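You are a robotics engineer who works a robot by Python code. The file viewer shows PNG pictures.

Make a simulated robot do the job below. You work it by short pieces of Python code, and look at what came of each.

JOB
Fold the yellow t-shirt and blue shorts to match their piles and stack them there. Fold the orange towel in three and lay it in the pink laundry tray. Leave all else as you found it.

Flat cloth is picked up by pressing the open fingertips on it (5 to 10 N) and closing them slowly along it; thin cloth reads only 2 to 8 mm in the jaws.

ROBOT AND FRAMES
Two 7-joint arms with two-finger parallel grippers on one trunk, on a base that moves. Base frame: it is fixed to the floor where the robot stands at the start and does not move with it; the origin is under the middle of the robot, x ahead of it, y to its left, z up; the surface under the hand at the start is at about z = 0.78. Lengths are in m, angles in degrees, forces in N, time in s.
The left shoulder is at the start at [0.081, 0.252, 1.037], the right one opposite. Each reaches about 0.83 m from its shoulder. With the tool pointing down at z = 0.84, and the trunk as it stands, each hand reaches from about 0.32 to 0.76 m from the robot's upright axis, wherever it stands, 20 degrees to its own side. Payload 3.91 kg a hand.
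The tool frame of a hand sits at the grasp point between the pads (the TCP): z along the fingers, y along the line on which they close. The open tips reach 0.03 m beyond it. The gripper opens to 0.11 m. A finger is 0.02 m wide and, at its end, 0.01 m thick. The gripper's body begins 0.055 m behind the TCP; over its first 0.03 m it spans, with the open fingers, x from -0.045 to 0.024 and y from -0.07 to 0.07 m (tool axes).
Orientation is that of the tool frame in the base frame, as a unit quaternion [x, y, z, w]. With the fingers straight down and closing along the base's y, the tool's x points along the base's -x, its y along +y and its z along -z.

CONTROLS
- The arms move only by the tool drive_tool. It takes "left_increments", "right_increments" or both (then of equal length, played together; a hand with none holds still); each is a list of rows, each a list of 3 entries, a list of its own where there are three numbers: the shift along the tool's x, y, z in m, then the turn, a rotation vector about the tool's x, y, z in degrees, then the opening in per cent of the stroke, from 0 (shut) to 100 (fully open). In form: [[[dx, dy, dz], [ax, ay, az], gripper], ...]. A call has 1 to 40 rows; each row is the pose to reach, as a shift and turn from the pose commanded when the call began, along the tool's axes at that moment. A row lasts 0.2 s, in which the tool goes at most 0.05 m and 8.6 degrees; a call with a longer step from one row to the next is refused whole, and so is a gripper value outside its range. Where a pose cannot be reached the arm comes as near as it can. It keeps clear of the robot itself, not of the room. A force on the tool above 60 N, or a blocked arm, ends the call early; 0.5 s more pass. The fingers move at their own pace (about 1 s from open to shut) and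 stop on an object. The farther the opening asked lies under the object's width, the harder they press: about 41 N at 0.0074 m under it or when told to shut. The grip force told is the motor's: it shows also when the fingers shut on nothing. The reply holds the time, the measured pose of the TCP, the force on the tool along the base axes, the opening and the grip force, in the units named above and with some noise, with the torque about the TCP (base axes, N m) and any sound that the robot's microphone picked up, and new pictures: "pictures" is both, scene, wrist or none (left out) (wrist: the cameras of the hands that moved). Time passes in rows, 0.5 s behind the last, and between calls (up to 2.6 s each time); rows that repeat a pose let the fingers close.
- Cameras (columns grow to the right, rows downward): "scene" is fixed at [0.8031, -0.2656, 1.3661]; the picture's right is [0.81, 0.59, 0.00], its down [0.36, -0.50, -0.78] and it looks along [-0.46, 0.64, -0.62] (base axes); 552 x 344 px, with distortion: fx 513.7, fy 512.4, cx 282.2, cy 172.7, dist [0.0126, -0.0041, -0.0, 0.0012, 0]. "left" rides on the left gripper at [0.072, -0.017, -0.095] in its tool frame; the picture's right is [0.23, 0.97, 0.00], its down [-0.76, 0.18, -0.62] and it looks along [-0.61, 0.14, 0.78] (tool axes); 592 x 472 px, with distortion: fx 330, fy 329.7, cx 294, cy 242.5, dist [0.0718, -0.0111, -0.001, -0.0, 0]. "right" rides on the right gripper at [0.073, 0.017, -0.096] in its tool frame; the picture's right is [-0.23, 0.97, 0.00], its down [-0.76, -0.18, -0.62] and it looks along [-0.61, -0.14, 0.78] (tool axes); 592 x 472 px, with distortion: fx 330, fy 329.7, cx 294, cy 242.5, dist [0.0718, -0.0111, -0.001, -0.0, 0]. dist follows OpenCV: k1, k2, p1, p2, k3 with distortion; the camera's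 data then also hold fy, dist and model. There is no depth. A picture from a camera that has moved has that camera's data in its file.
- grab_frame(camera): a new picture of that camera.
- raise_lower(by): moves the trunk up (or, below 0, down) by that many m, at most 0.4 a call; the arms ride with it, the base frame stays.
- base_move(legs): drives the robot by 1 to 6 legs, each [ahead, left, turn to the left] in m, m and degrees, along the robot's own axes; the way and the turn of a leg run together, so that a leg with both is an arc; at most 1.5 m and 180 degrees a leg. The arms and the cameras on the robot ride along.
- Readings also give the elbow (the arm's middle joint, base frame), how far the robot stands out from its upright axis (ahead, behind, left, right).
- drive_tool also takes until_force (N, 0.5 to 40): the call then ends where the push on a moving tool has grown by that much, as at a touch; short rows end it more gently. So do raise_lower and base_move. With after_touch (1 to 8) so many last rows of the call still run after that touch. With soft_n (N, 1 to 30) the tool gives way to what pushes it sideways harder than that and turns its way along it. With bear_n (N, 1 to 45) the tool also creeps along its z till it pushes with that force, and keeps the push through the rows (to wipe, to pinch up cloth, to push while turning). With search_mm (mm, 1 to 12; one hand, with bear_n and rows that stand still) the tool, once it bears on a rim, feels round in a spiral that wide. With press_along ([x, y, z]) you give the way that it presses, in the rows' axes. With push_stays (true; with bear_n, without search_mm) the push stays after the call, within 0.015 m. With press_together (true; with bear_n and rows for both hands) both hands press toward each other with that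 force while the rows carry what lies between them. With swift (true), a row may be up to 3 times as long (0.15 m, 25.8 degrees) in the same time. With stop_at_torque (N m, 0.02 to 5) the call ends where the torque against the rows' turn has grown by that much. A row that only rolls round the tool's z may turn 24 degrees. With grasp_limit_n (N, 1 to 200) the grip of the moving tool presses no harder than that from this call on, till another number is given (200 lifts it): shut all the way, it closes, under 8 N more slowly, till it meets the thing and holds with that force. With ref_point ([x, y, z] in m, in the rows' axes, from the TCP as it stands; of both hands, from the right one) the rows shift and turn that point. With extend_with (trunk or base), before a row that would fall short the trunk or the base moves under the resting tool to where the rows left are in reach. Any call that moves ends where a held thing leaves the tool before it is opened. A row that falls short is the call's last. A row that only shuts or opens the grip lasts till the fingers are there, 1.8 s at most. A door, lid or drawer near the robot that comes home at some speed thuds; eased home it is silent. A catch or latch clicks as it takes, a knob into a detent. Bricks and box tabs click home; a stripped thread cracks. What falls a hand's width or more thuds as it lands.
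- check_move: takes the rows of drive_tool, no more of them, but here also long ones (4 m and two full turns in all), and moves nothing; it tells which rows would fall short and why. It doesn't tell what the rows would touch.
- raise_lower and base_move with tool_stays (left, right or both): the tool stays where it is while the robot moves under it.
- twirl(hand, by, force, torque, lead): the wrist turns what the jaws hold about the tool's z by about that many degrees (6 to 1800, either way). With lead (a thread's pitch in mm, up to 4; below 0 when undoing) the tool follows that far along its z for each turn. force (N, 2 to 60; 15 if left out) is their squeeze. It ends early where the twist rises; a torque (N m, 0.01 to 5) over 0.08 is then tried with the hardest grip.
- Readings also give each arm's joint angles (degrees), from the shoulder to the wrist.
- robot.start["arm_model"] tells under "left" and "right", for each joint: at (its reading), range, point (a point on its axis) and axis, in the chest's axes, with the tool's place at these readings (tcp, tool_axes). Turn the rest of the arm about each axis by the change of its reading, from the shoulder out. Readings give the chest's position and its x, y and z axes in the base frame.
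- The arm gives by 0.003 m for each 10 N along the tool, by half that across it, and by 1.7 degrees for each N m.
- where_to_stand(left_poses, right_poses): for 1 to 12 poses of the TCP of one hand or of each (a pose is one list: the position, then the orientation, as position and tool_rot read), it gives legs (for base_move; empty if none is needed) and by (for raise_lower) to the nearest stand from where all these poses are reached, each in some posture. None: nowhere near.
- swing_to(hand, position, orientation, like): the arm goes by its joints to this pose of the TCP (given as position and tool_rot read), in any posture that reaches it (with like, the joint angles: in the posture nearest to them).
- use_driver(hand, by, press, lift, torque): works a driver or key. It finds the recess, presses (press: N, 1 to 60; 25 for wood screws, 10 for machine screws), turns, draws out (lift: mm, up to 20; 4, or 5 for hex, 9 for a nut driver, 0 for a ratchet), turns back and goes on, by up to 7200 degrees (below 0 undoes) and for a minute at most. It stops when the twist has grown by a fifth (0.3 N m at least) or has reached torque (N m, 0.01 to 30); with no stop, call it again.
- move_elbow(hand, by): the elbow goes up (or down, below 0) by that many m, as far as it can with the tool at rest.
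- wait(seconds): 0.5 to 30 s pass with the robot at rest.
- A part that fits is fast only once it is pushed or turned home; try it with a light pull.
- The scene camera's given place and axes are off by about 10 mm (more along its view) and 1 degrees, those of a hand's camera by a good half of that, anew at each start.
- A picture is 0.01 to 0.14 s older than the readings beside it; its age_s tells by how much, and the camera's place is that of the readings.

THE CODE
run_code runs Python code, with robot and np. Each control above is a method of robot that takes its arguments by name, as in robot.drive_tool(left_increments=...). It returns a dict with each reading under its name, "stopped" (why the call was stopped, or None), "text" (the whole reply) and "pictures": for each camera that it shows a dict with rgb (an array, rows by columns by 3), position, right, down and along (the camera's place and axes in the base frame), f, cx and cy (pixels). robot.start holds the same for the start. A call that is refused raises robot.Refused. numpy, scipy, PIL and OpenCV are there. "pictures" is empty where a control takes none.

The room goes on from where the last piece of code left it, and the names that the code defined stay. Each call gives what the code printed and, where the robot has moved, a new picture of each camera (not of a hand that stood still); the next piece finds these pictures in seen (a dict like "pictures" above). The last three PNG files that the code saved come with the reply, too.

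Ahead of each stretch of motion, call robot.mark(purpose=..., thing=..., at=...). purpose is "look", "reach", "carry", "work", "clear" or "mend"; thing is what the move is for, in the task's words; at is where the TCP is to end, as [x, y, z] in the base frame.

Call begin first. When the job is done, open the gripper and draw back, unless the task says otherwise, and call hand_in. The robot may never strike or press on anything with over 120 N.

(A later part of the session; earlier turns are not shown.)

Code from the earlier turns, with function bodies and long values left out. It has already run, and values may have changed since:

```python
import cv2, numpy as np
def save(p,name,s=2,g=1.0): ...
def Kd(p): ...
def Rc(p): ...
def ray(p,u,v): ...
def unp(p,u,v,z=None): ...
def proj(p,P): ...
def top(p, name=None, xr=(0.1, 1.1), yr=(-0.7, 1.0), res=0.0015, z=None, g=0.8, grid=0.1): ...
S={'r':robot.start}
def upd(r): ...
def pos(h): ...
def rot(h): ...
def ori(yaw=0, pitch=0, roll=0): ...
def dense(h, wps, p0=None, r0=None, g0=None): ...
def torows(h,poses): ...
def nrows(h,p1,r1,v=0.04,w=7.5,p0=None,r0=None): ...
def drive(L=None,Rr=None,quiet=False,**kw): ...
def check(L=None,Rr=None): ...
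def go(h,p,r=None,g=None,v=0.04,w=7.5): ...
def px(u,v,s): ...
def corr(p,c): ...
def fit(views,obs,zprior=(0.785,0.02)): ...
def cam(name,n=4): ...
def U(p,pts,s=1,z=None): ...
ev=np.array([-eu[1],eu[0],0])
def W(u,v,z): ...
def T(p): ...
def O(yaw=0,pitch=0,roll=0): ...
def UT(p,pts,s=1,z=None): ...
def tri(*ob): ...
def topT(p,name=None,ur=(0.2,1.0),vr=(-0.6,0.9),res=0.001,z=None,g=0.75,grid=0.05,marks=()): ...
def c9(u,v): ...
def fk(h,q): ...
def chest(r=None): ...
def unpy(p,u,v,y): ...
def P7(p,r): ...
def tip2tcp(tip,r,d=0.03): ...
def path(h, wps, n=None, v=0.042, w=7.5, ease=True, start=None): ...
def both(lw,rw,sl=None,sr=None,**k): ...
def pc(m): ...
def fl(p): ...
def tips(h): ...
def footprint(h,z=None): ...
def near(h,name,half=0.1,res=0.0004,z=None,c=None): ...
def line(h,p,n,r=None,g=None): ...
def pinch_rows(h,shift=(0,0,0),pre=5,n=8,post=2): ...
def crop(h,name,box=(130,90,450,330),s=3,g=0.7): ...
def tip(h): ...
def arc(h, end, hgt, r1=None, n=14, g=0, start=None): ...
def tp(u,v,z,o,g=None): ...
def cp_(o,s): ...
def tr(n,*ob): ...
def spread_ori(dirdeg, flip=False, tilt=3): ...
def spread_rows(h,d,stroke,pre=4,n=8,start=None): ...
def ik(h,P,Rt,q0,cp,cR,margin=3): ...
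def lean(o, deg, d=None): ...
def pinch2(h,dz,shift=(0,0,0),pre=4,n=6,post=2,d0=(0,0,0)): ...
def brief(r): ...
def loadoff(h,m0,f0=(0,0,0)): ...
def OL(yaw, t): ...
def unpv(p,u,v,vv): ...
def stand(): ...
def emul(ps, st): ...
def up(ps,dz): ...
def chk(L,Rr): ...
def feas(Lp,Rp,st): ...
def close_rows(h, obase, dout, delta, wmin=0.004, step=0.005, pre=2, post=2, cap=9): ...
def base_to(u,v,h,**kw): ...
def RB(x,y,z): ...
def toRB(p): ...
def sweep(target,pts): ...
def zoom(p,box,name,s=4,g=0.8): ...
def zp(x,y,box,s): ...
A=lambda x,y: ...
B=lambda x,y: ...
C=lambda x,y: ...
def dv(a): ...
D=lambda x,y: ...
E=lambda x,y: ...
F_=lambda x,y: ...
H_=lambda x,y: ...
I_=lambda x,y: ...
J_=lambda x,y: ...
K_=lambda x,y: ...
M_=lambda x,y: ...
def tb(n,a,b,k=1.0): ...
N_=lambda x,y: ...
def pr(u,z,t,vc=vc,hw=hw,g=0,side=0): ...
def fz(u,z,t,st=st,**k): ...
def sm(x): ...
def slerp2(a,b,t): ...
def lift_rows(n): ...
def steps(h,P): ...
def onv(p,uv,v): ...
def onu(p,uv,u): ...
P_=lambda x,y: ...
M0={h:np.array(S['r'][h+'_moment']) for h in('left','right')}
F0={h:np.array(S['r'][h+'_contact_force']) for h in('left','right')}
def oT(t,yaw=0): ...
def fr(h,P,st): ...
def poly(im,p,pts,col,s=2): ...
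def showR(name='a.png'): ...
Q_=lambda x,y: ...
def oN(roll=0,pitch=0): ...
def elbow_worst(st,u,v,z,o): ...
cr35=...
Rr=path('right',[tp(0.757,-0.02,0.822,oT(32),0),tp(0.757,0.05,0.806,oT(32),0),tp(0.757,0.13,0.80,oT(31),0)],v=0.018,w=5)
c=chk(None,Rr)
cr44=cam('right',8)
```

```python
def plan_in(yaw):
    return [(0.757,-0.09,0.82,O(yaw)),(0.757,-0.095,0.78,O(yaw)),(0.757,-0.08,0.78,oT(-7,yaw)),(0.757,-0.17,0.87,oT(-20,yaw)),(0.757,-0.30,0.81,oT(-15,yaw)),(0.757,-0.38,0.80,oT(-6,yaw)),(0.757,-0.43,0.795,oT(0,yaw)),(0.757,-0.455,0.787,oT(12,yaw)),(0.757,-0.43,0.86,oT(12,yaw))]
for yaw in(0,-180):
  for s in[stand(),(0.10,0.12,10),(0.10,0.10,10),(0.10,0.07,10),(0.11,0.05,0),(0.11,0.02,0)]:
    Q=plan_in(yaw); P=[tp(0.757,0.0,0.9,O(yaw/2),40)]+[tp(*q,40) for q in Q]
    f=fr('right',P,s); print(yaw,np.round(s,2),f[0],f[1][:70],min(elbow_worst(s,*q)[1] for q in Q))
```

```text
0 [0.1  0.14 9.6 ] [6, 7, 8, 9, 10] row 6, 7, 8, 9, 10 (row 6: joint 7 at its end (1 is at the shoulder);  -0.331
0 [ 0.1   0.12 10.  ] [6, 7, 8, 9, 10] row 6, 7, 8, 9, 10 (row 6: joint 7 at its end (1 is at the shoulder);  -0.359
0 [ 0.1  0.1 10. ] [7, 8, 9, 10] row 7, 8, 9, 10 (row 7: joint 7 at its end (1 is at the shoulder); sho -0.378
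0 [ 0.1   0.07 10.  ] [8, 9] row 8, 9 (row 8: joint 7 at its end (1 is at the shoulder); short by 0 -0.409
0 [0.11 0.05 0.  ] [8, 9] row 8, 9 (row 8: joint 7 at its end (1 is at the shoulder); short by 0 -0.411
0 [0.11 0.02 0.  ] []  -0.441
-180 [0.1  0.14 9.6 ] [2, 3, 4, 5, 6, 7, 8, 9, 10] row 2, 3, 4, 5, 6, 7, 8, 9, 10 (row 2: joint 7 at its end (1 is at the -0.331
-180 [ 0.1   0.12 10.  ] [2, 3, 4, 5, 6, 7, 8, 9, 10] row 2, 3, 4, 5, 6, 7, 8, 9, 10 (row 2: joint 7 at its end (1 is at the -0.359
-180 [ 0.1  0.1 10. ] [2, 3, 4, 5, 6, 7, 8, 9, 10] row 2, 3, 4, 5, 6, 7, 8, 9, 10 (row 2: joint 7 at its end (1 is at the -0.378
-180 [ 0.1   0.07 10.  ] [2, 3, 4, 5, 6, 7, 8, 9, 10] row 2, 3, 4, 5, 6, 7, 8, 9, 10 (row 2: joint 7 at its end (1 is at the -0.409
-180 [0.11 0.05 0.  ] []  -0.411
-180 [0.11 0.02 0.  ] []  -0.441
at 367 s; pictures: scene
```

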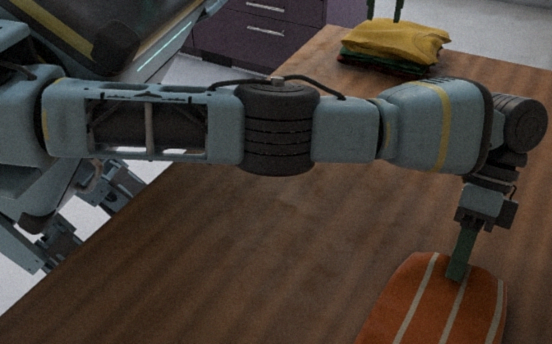

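```python
robot.mark(purpose='mend',thing='orange towel (take it by the other end)',at=fl(W(0.757,-0.09,0.81)))
g1=pc(0.02)
a=tp(0.757,0.131,0.795,oT(32),0)
R0=dense('right',[(a[0],a[1],0,1),(None,None,g1,2),(None,None,None,1)])
RW=[tp(0.757,0.148,0.825,oT(27),g1),tp(0.757,0.10,0.87,oT(10,-25),pc(0.035)),tp(0.757,-0.04,0.885,O(-95),pc(0.046))]
Rr=R0+path('right',RW,start=R0[-1],v=0.03,w=7.5)
c=chk(None,Rr); print(len(Rr),c)
if not c:
    r=drive(None,Rr); print(T(r['right_elbow']),T(tip('right')))
    cr45=cam('right',6); save(cr45,'a.png',2,0.7); cs45=cam('scene',6)
    topT(cr45,'b.png',ur=(0.62,0.90),vr=(-0.24,0.06),res=0.0003,z=0.783,g=0.7,grid=0.02)
    zoom(cs45,(330,220,552,344),'c.png',5,0.55)
```

```text
20 {}
t=371.9 stopped=None
 left p=[0.392  0.6354 0.98  ] zax=[ 0.01  0.   -1.  ] yax=[0.94 0.33 0.01] F=[0.1, 0.0, 0.4] w=0.0396 gf=0.0 J=[ 152   67 -100  112  106 -100  -44] el=[0.11, 0.7451, 1.1058]
 right p=[0.7537 0.0777 0.9145] zax=[-0.    0.01 -1.  ] yax=[1.   0.07 0.  ] F=[0.3, 0.2, -0.4] w=0.0465 gf=0.0 J=[ 138   40 -101   76  -79   90  -41] el=[0.5469, -0.152, 1.0951]
[ 0.51638871 -0.23568264  1.0951    ] [ 0.75659639 -0.04099279  0.88450048]
at 372 s; pictures: scene, right, a.png, b.png, c.png
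```

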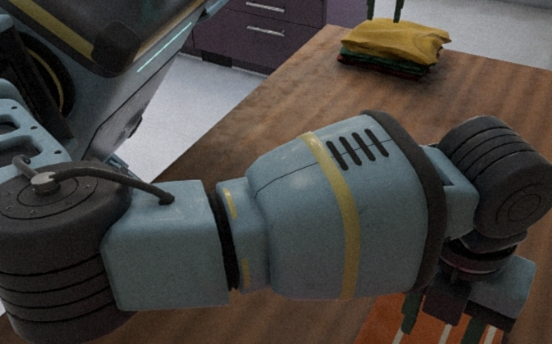

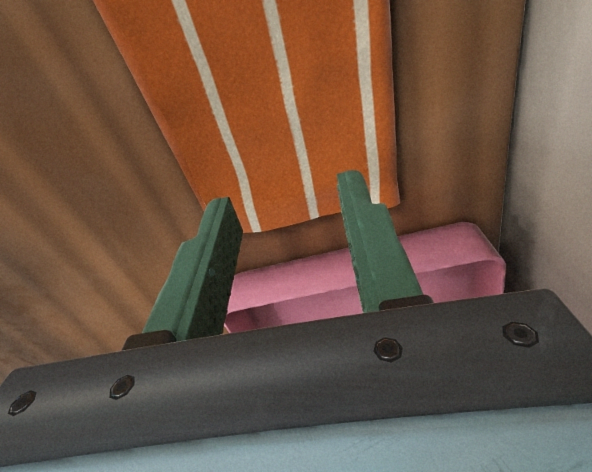

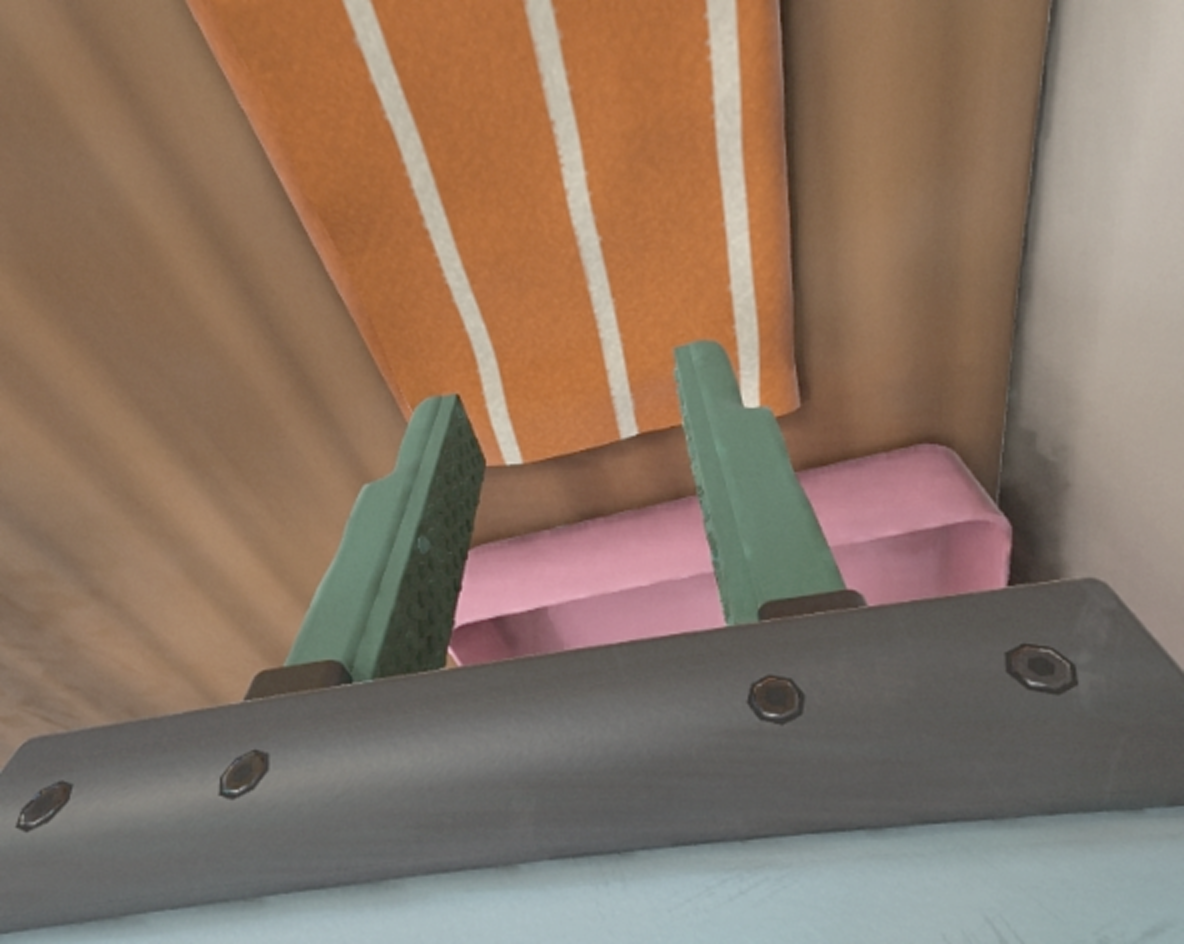

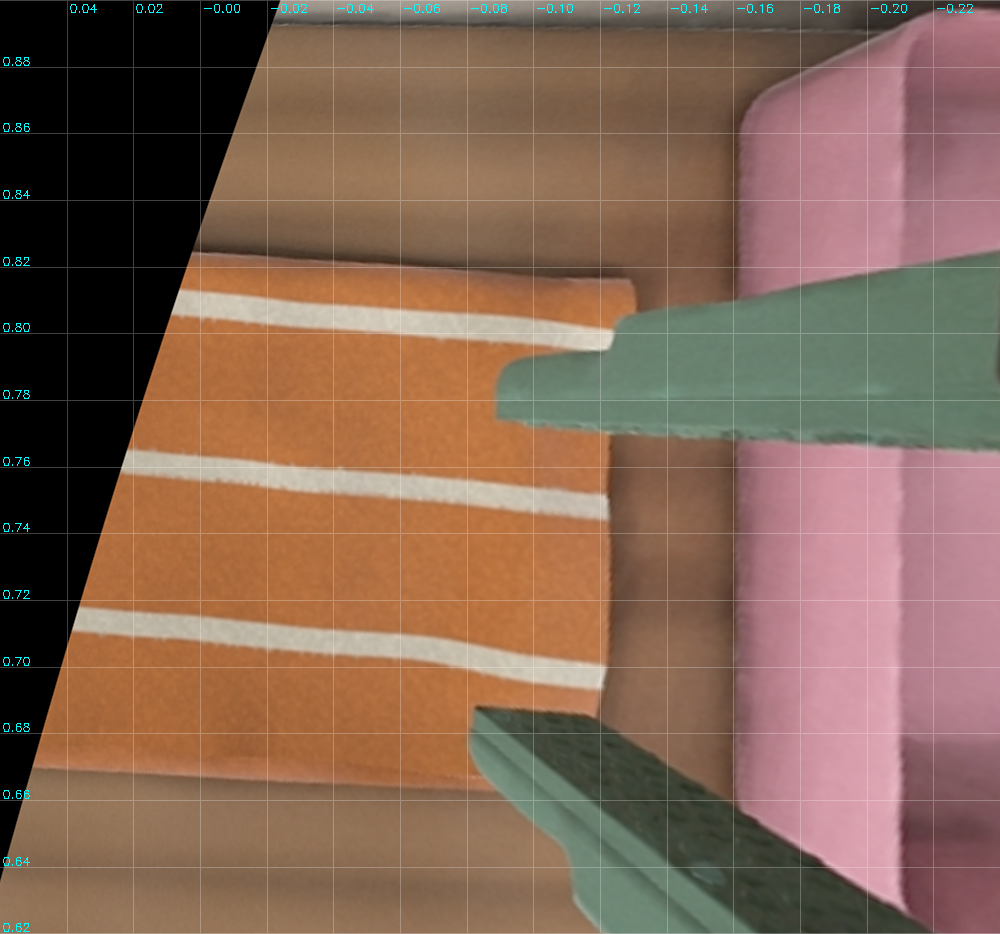

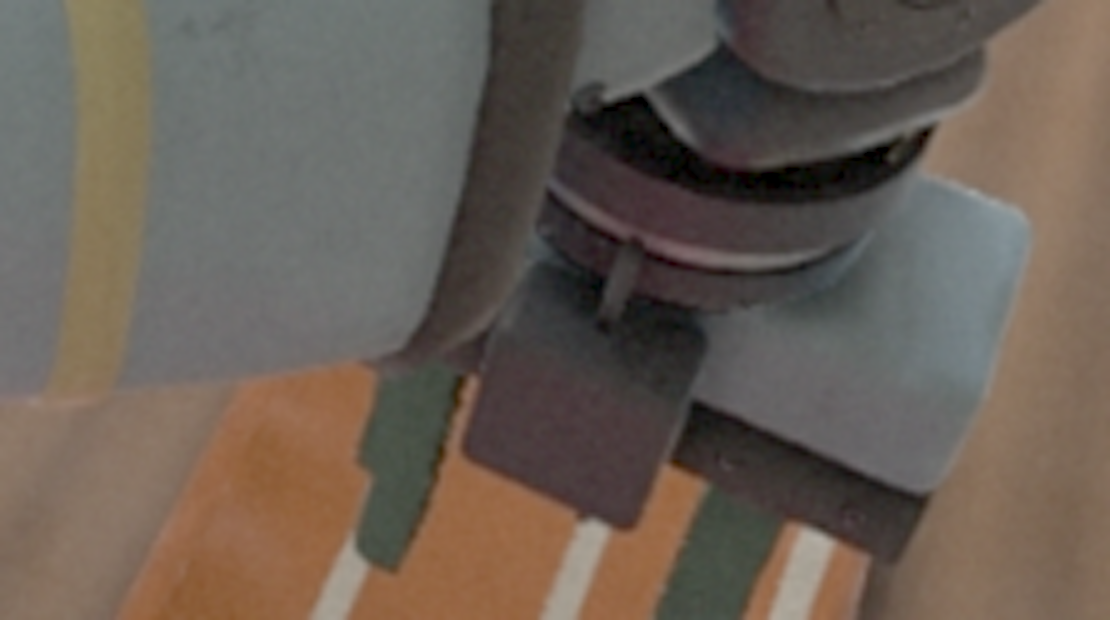

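```python
for s in[stand(),(0.10,0.12,10),(0.10,0.10,10),(0.10,0.08,10)]:
    Q=plan_in(-180); P=[tp(*q,40) for q in Q]
    f=fr('right',P,s); print(np.round(s,2),f[0],f[1][:90],min(elbow_worst(s,*q)[1] for q in Q))
```

```text
[0.1  0.14 9.6 ] []  -0.331
[ 0.1   0.12 10.  ] []  -0.359
[ 0.1  0.1 10. ] []  -0.378
[ 0.1   0.08 10.  ] []  -0.399
at 372 s; pictures: scene
```

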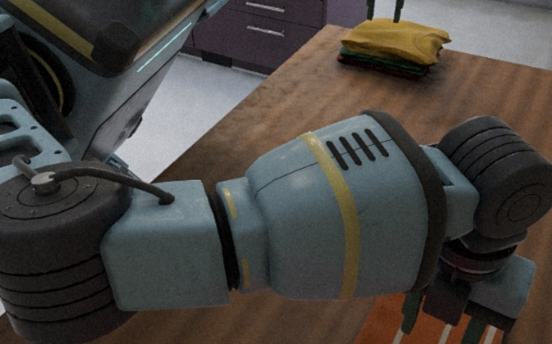

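```python
ob=O(-182); o1=lean(ob,-2.4,-ev)
Rr=path('right',[tp(0.748,-0.085,0.865,O(-150),pc(0.044)),tp(0.744,-0.105,0.835,o1,pc(0.043)),tp(0.744,-0.105,0.80,o1,pc(0.043))],v=0.02,w=7.5)
c=chk(None,Rr); print(len(Rr),c)
if not c:
    r=drive(None,Rr); print(T(tip('right')))
    M0['right']=np.array(S['r']['right_moment']); F0['right']=np.array(S['r']['right_contact_force'])
    cr46=cam('right',4); save(cr46,'a.png',2,0.7); cs46=cam('scene',6); zoom(cs46,(330,220,552,344),'c.png',5,0.55)
    topT(cr46,'b.png',ur=(0.62,0.84),vr=(-0.20,0.04),res=0.0003,z=0.783,g=0.7,grid=0.02,marks=footprint('right'))
```

```text
15 {}
t=375.3 stopped=None
 left p=[0.392  0.6355 0.98  ] zax=[ 0.01  0.   -1.  ] yax=[0.94 0.33 0.01] F=[0.1, 0.0, 0.2] w=0.0396 gf=0.1 J=[ 152   67 -100  112  106 -100  -44] el=[0.11, 0.7451, 1.1058]
 right p=[0.7515 0.0118 0.8299] zax=[-0.01  0.04 -1.  ] yax=[ 0.12 -0.99 -0.04] F=[0.2, -0.4, -0.1] w=0.0435 gf=0.1 J=[ 132   50 -106   81  -81   80   41] el=[0.53, -0.205, 1.0611]
[ 0.74391724 -0.10462298  0.79992796]
at 375 s; pictures: scene, right, a.png, c.png, b.png
```

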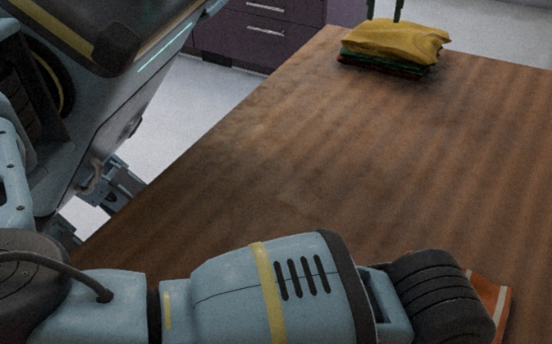

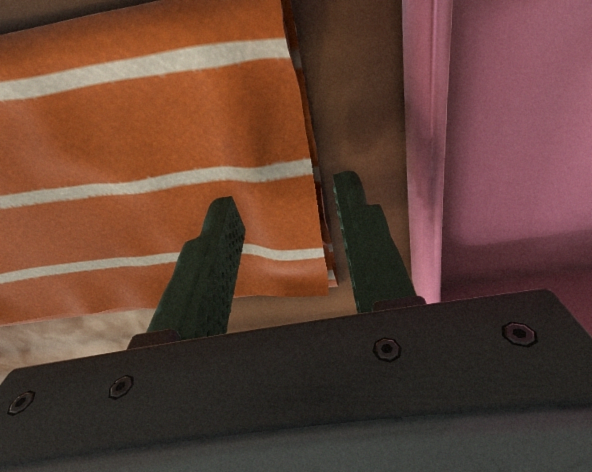

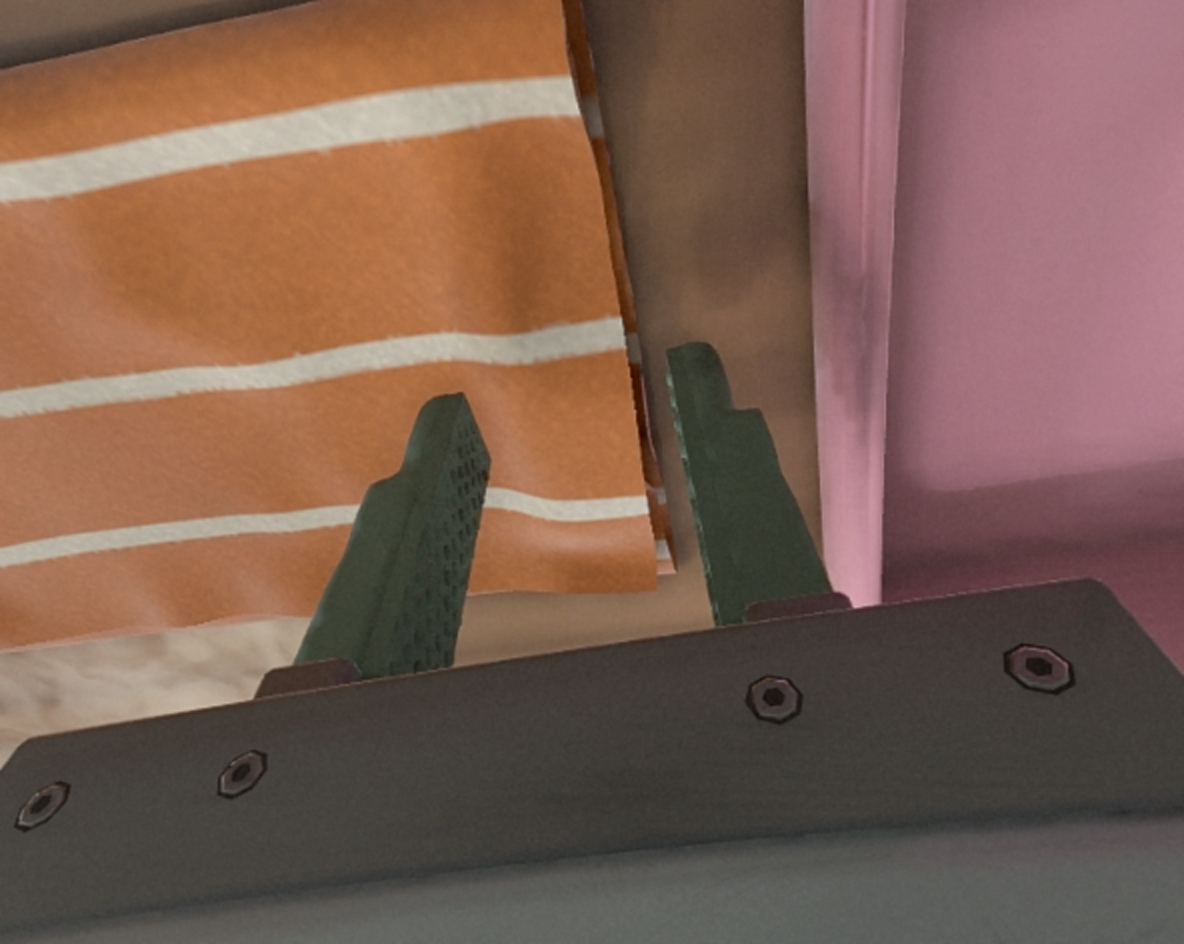

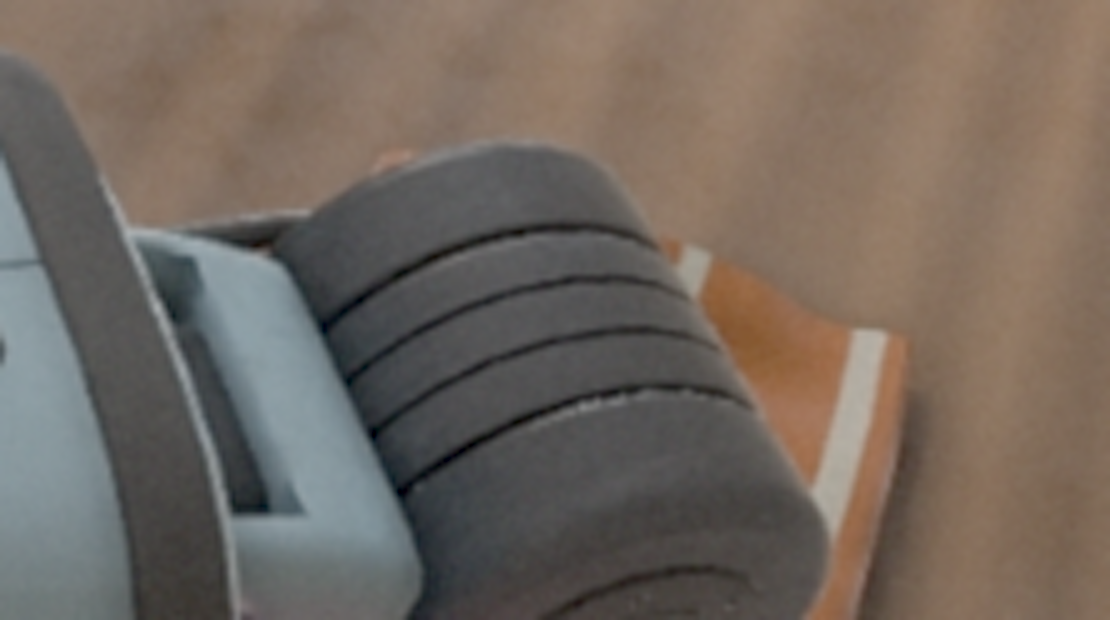

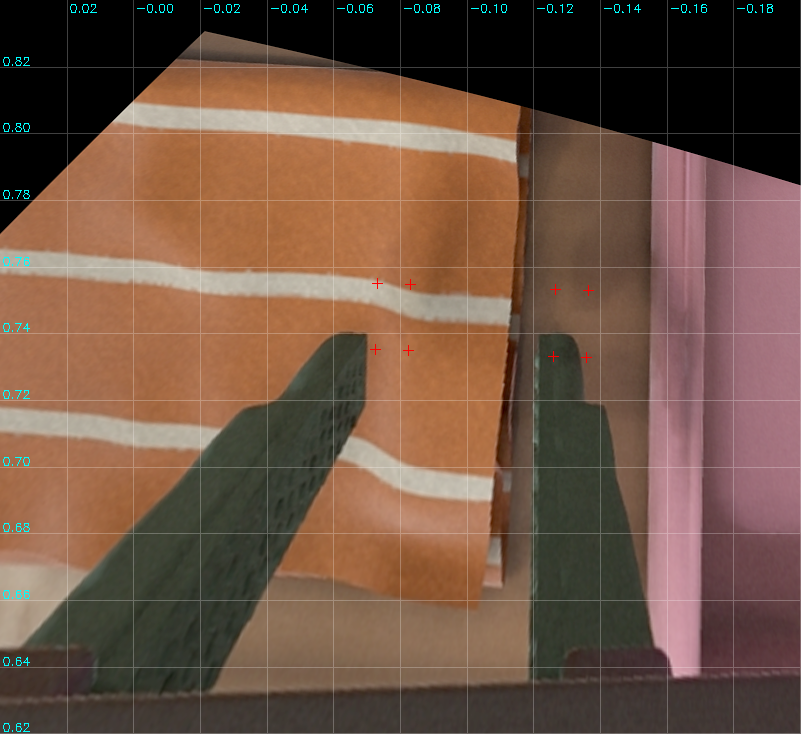

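```python
a=tp(0.745,-0.1065,0.784,o1,pc(0.043))
drive(None,dense('right',[(a[0],a[1],a[2],2)]),quiet=True)
r=drive(None,[a]*5,bear_n=7,quiet=True)
lo=loadoff('right',M0['right'],F0['right']); print(T(tip('right')),S['r']['right_contact_force'],lo)
if S['r']['right_contact_force'][2]>3:
    Rr=close_rows('right',ob,-ev,0.003,pre=1,cap=8,wmin=0.006)
    r=drive(None,Rr,bear_n=7); print(T(tip('right')))
cr47=cam('right',3); save(cr47,'a.png',2,0.7)
```

```text
[ 0.74497554 -0.10550261  0.77863454] [-0.6, -1.4, 7.9] 0.008426046115179713
t=379.7 stopped=None
 left p=[0.3912 0.6353 0.9802] zax=[ 0.01  0.   -1.  ] yax=[0.94 0.33 0.01] F=[0.0, -0.1, 0.0] w=0.0396 gf=0.1 J=[ 152   67 -100  112  106 -100  -44] el=[0.11, 0.7451, 1.1058]
 right p=[0.7512 0.0258 0.8087] zax=[-0.02  0.13 -0.99] yax=[ 0.12 -0.98 -0.13] F=[-0.9, -3.9, 7.8] w=0.0090 gf=33.0 J=[ 129   50 -105   80  -79   75   40] el=[0.5312, -0.2039, 1.0491]
   ! left_mean force : [-0.1, 0.05, 0.18]
   ! right_mean force : [-0.56, -3.61, 6.77]
[ 0.74595271 -0.08805797  0.77896429]
at 380 s; pictures: scene, right, a.png
```

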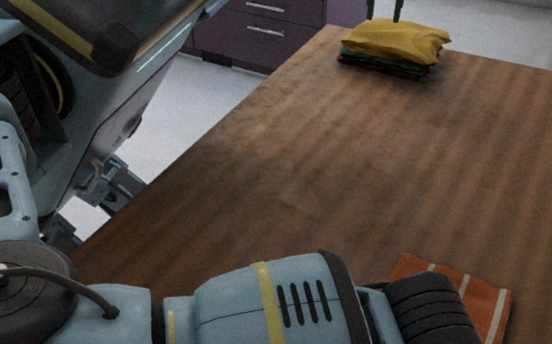

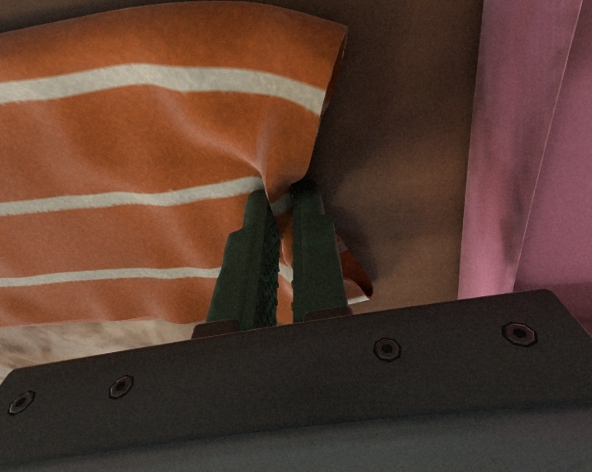

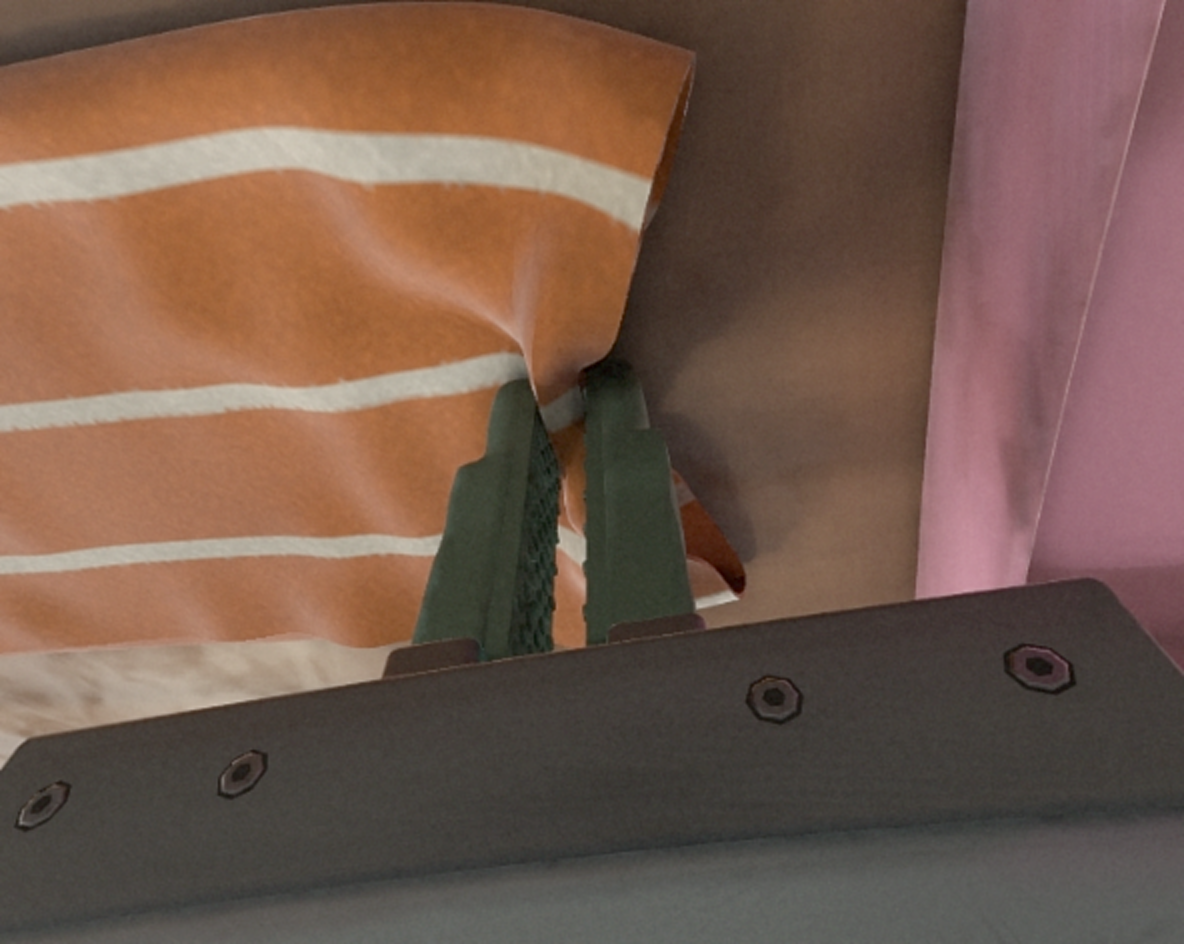

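```python
print('side wall',[np.round(T(unp(cr35,*C(*q),z=0.78)),3) for q in[(130,680),(290,657),(500,627)]])
robot.mark(purpose='carry',thing='folded orange towel into the pink tray',at=fl(W(0.757,-0.43,0.825)))
def oI(t,yaw=-180): return oT(t,yaw)
Rr=path('right',[tp(0.747,-0.092,0.82,oI(-12,-182),0),tp(0.751,-0.125,0.868,oI(-20,-181),0),tp(0.757,-0.20,0.87,oI(-22),0),tp(0.759,-0.28,0.83,oI(-18),0),tp(0.759,-0.36,0.806,oI(-8),0)],v=0.02,w=5)
c=chk(None,Rr); print(len(Rr),c)
if not c:
    r=drive(None,Rr); print(T(tip('right')),T(r['right_elbow']))
    cr48=showR()
```

```text
side wall [array([ 0.431, -0.533,  0.78 ]), array([ 0.514, -0.535,  0.78 ]), array([ 0.619, -0.537,  0.78 ])]
20 {}
t=384.1 stopped=None
 left p=[0.392  0.6355 0.9801] zax=[ 0.01  0.   -1.  ] yax=[0.94 0.33 0.01] F=[-0.1, 0.0, 0.2] w=0.0396 gf=0.1 J=[ 152   67 -100  112  106 -101  -44] el=[0.1101, 0.7451, 1.1039]
 right p=[ 0.8062 -0.2399  0.8312] zax=[-0.02  0.14 -0.99] yax=[ 0.15 -0.98 -0.14] F=[1.0, -0.3, -0.2] w=0.0080 gf=30.0 J=[ 127   60 -101   45  -75   86   -6] el=[0.5021, -0.2532, 1.0389]
[ 0.75878178 -0.35880261  0.80150421] [ 0.45630911 -0.32862843  1.0389    ]
at 384 s; pictures: scene, right, a.png
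```

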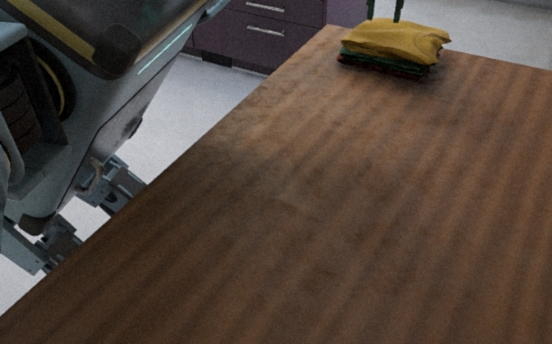

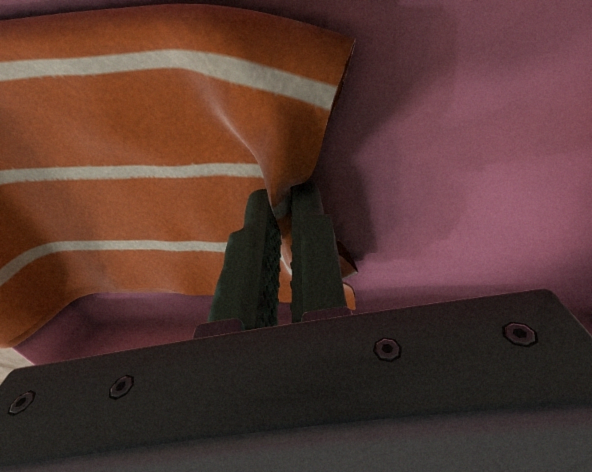

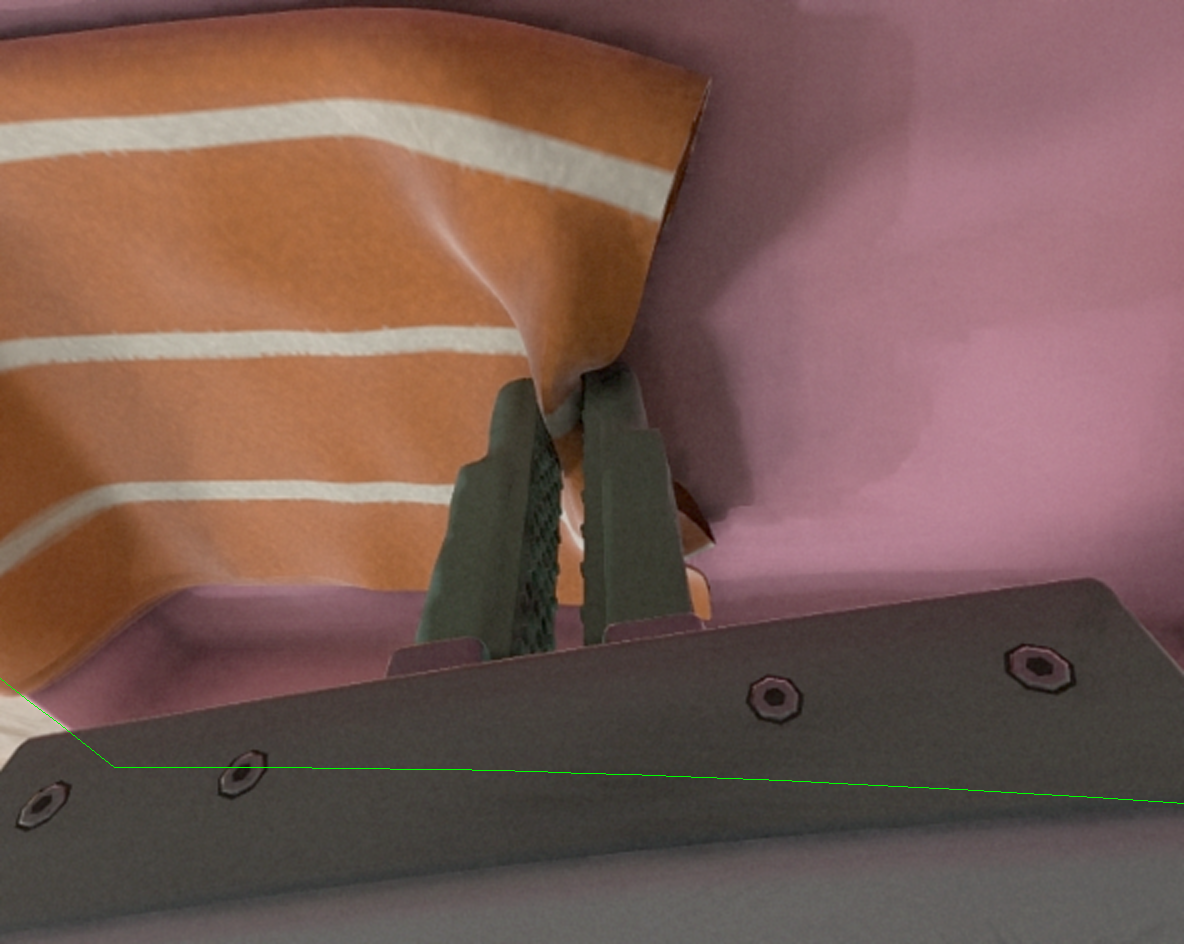

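```python
Rr=path('right',[tp(0.759,-0.40,0.801,oI(1),0),tp(0.759,-0.438,0.796,oI(8),0)],v=0.013,w=4)
c=chk(None,Rr); print(len(Rr),c)
if not c:
    r=drive(None,Rr,until_force=8); print(T(tip('right')),T(r['right_elbow']))
    cr49=showR()
```

```text
6 {}
t=387.8 stopped=None
 left p=[0.392  0.6355 0.98  ] zax=[ 0.01  0.   -1.  ] yax=[0.94 0.33 0.01] F=[-0.1, 0.3, 0.3] w=0.0396 gf=0.1 J=[ 152   67 -100  112  106 -100  -44] el=[0.1099, 0.7449, 1.1059]
 right p=[ 0.8176 -0.31    0.8263] zax=[ 0.02 -0.14 -0.99] yax=[ 0.16 -0.98  0.14] F=[-0.5, 0.2, -0.1] w=0.0080 gf=29.4 J=[ 128   58 -107   37  -86   82  -10] el=[0.5101, -0.2418, 1.043]
[ 0.75889739 -0.43821775  0.79658647] [ 0.46599397 -0.31862026  1.043     ]
at 388 s; pictures: scene, right, a.png
```

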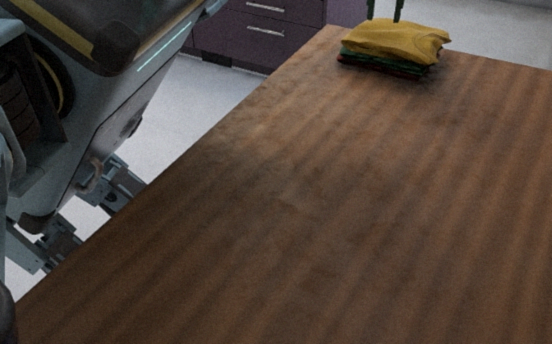

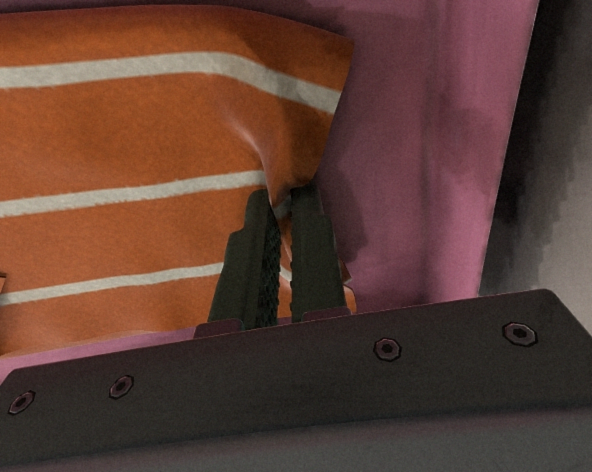

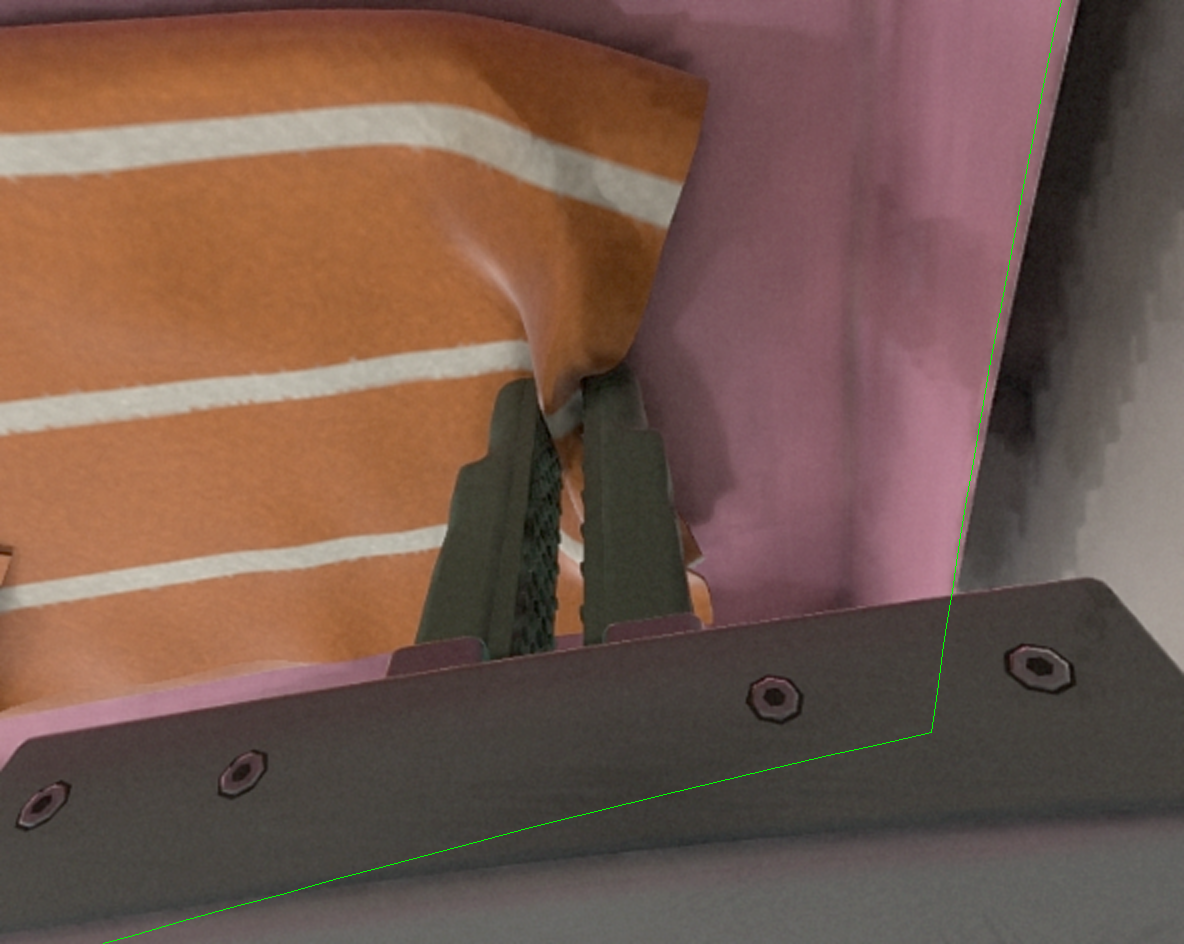

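```python
cr49=cam('right',8)
topT(cr49,'b.png',ur=(0.62,0.88),vr=(-0.54,-0.14),res=0.0004,z=0.788,g=0.6,grid=0.02)
zoom(cr49,(0,200,120,380),'a.png',6,0.6); print(T(cr49['position']))
```

```text
[ 0.82984037 -0.43767157  0.92496491]
at 388 s; pictures: b.png, a.png
```

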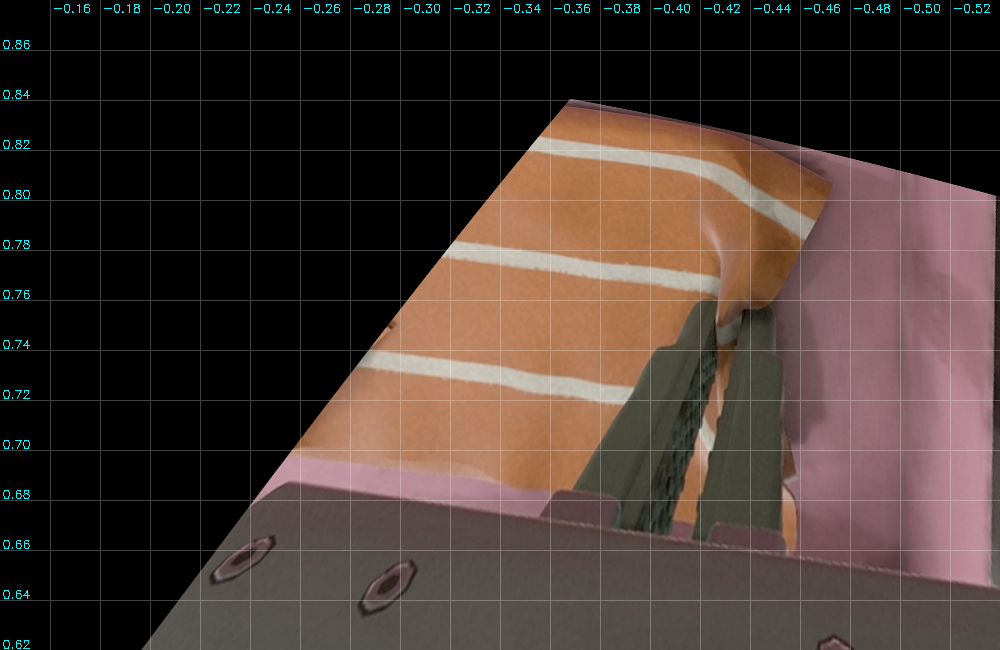

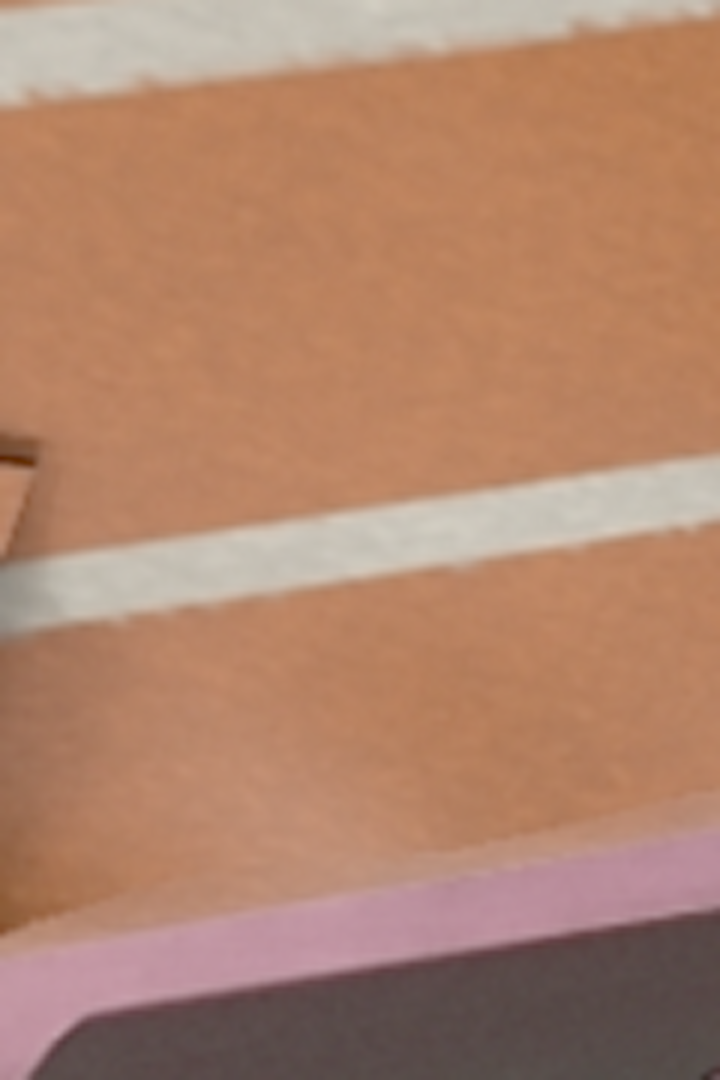

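```python
robot.mark(purpose='clear',thing='folded orange towel in the tray',at=fl(W(0.765,-0.31,0.96)))
g1=pc(0.028)
a=tp(0.759,-0.440,0.792,oI(8),0)
R0=dense('right',[(a[0],a[1],0,1),(None,None,g1,2),(None,None,None,1)])
RW=[tp(0.759,-0.434,0.83,oI(8),g1),tp(0.762,-0.39,0.885,oI(5),pc(0.05)),tp(0.765,-0.31,0.93,oI(0),pc(0.10))]
Rr=R0+path('right',RW,start=R0[-1],v=0.024,w=5)
c=chk(None,Rr); print(len(Rr),c)
if not c:
    r=drive(None,Rr); print(T(r['right_elbow']),T(tip('right')))
    cr50=cam('right',6); save(cr50,'a.png',2,0.7)
    topT(cr50,'b.png',ur=(0.62,0.90),vr=(-0.54,-0.14),res=0.0004,z=0.788,g=0.7,grid=0.02)
```

```text
13 {}
t=391.0 stopped=None
 left p=[0.392  0.6355 0.98  ] zax=[ 0.01  0.   -1.  ] yax=[0.94 0.33 0.01] F=[-0.2, 0.1, 0.1] w=0.0396 gf=0.1 J=[ 152   67 -100  112  106 -100  -44] el=[0.1099, 0.7449, 1.1059]
 right p=[ 0.8039 -0.1857  0.9599] zax=[ 0.  0. -1.] yax=[ 0.16 -0.99 -0.  ] F=[0.0, -0.5, -0.3] w=0.0996 gf=0.1 J=[ 144   56 -104   54  -82   98    7] el=[0.5031, -0.24, 1.101]
[ 0.45936173 -0.31574738  1.101     ] [ 0.76507713 -0.30912105  0.9299003 ]
at 391 s; pictures: scene, right, a.png, b.png
```

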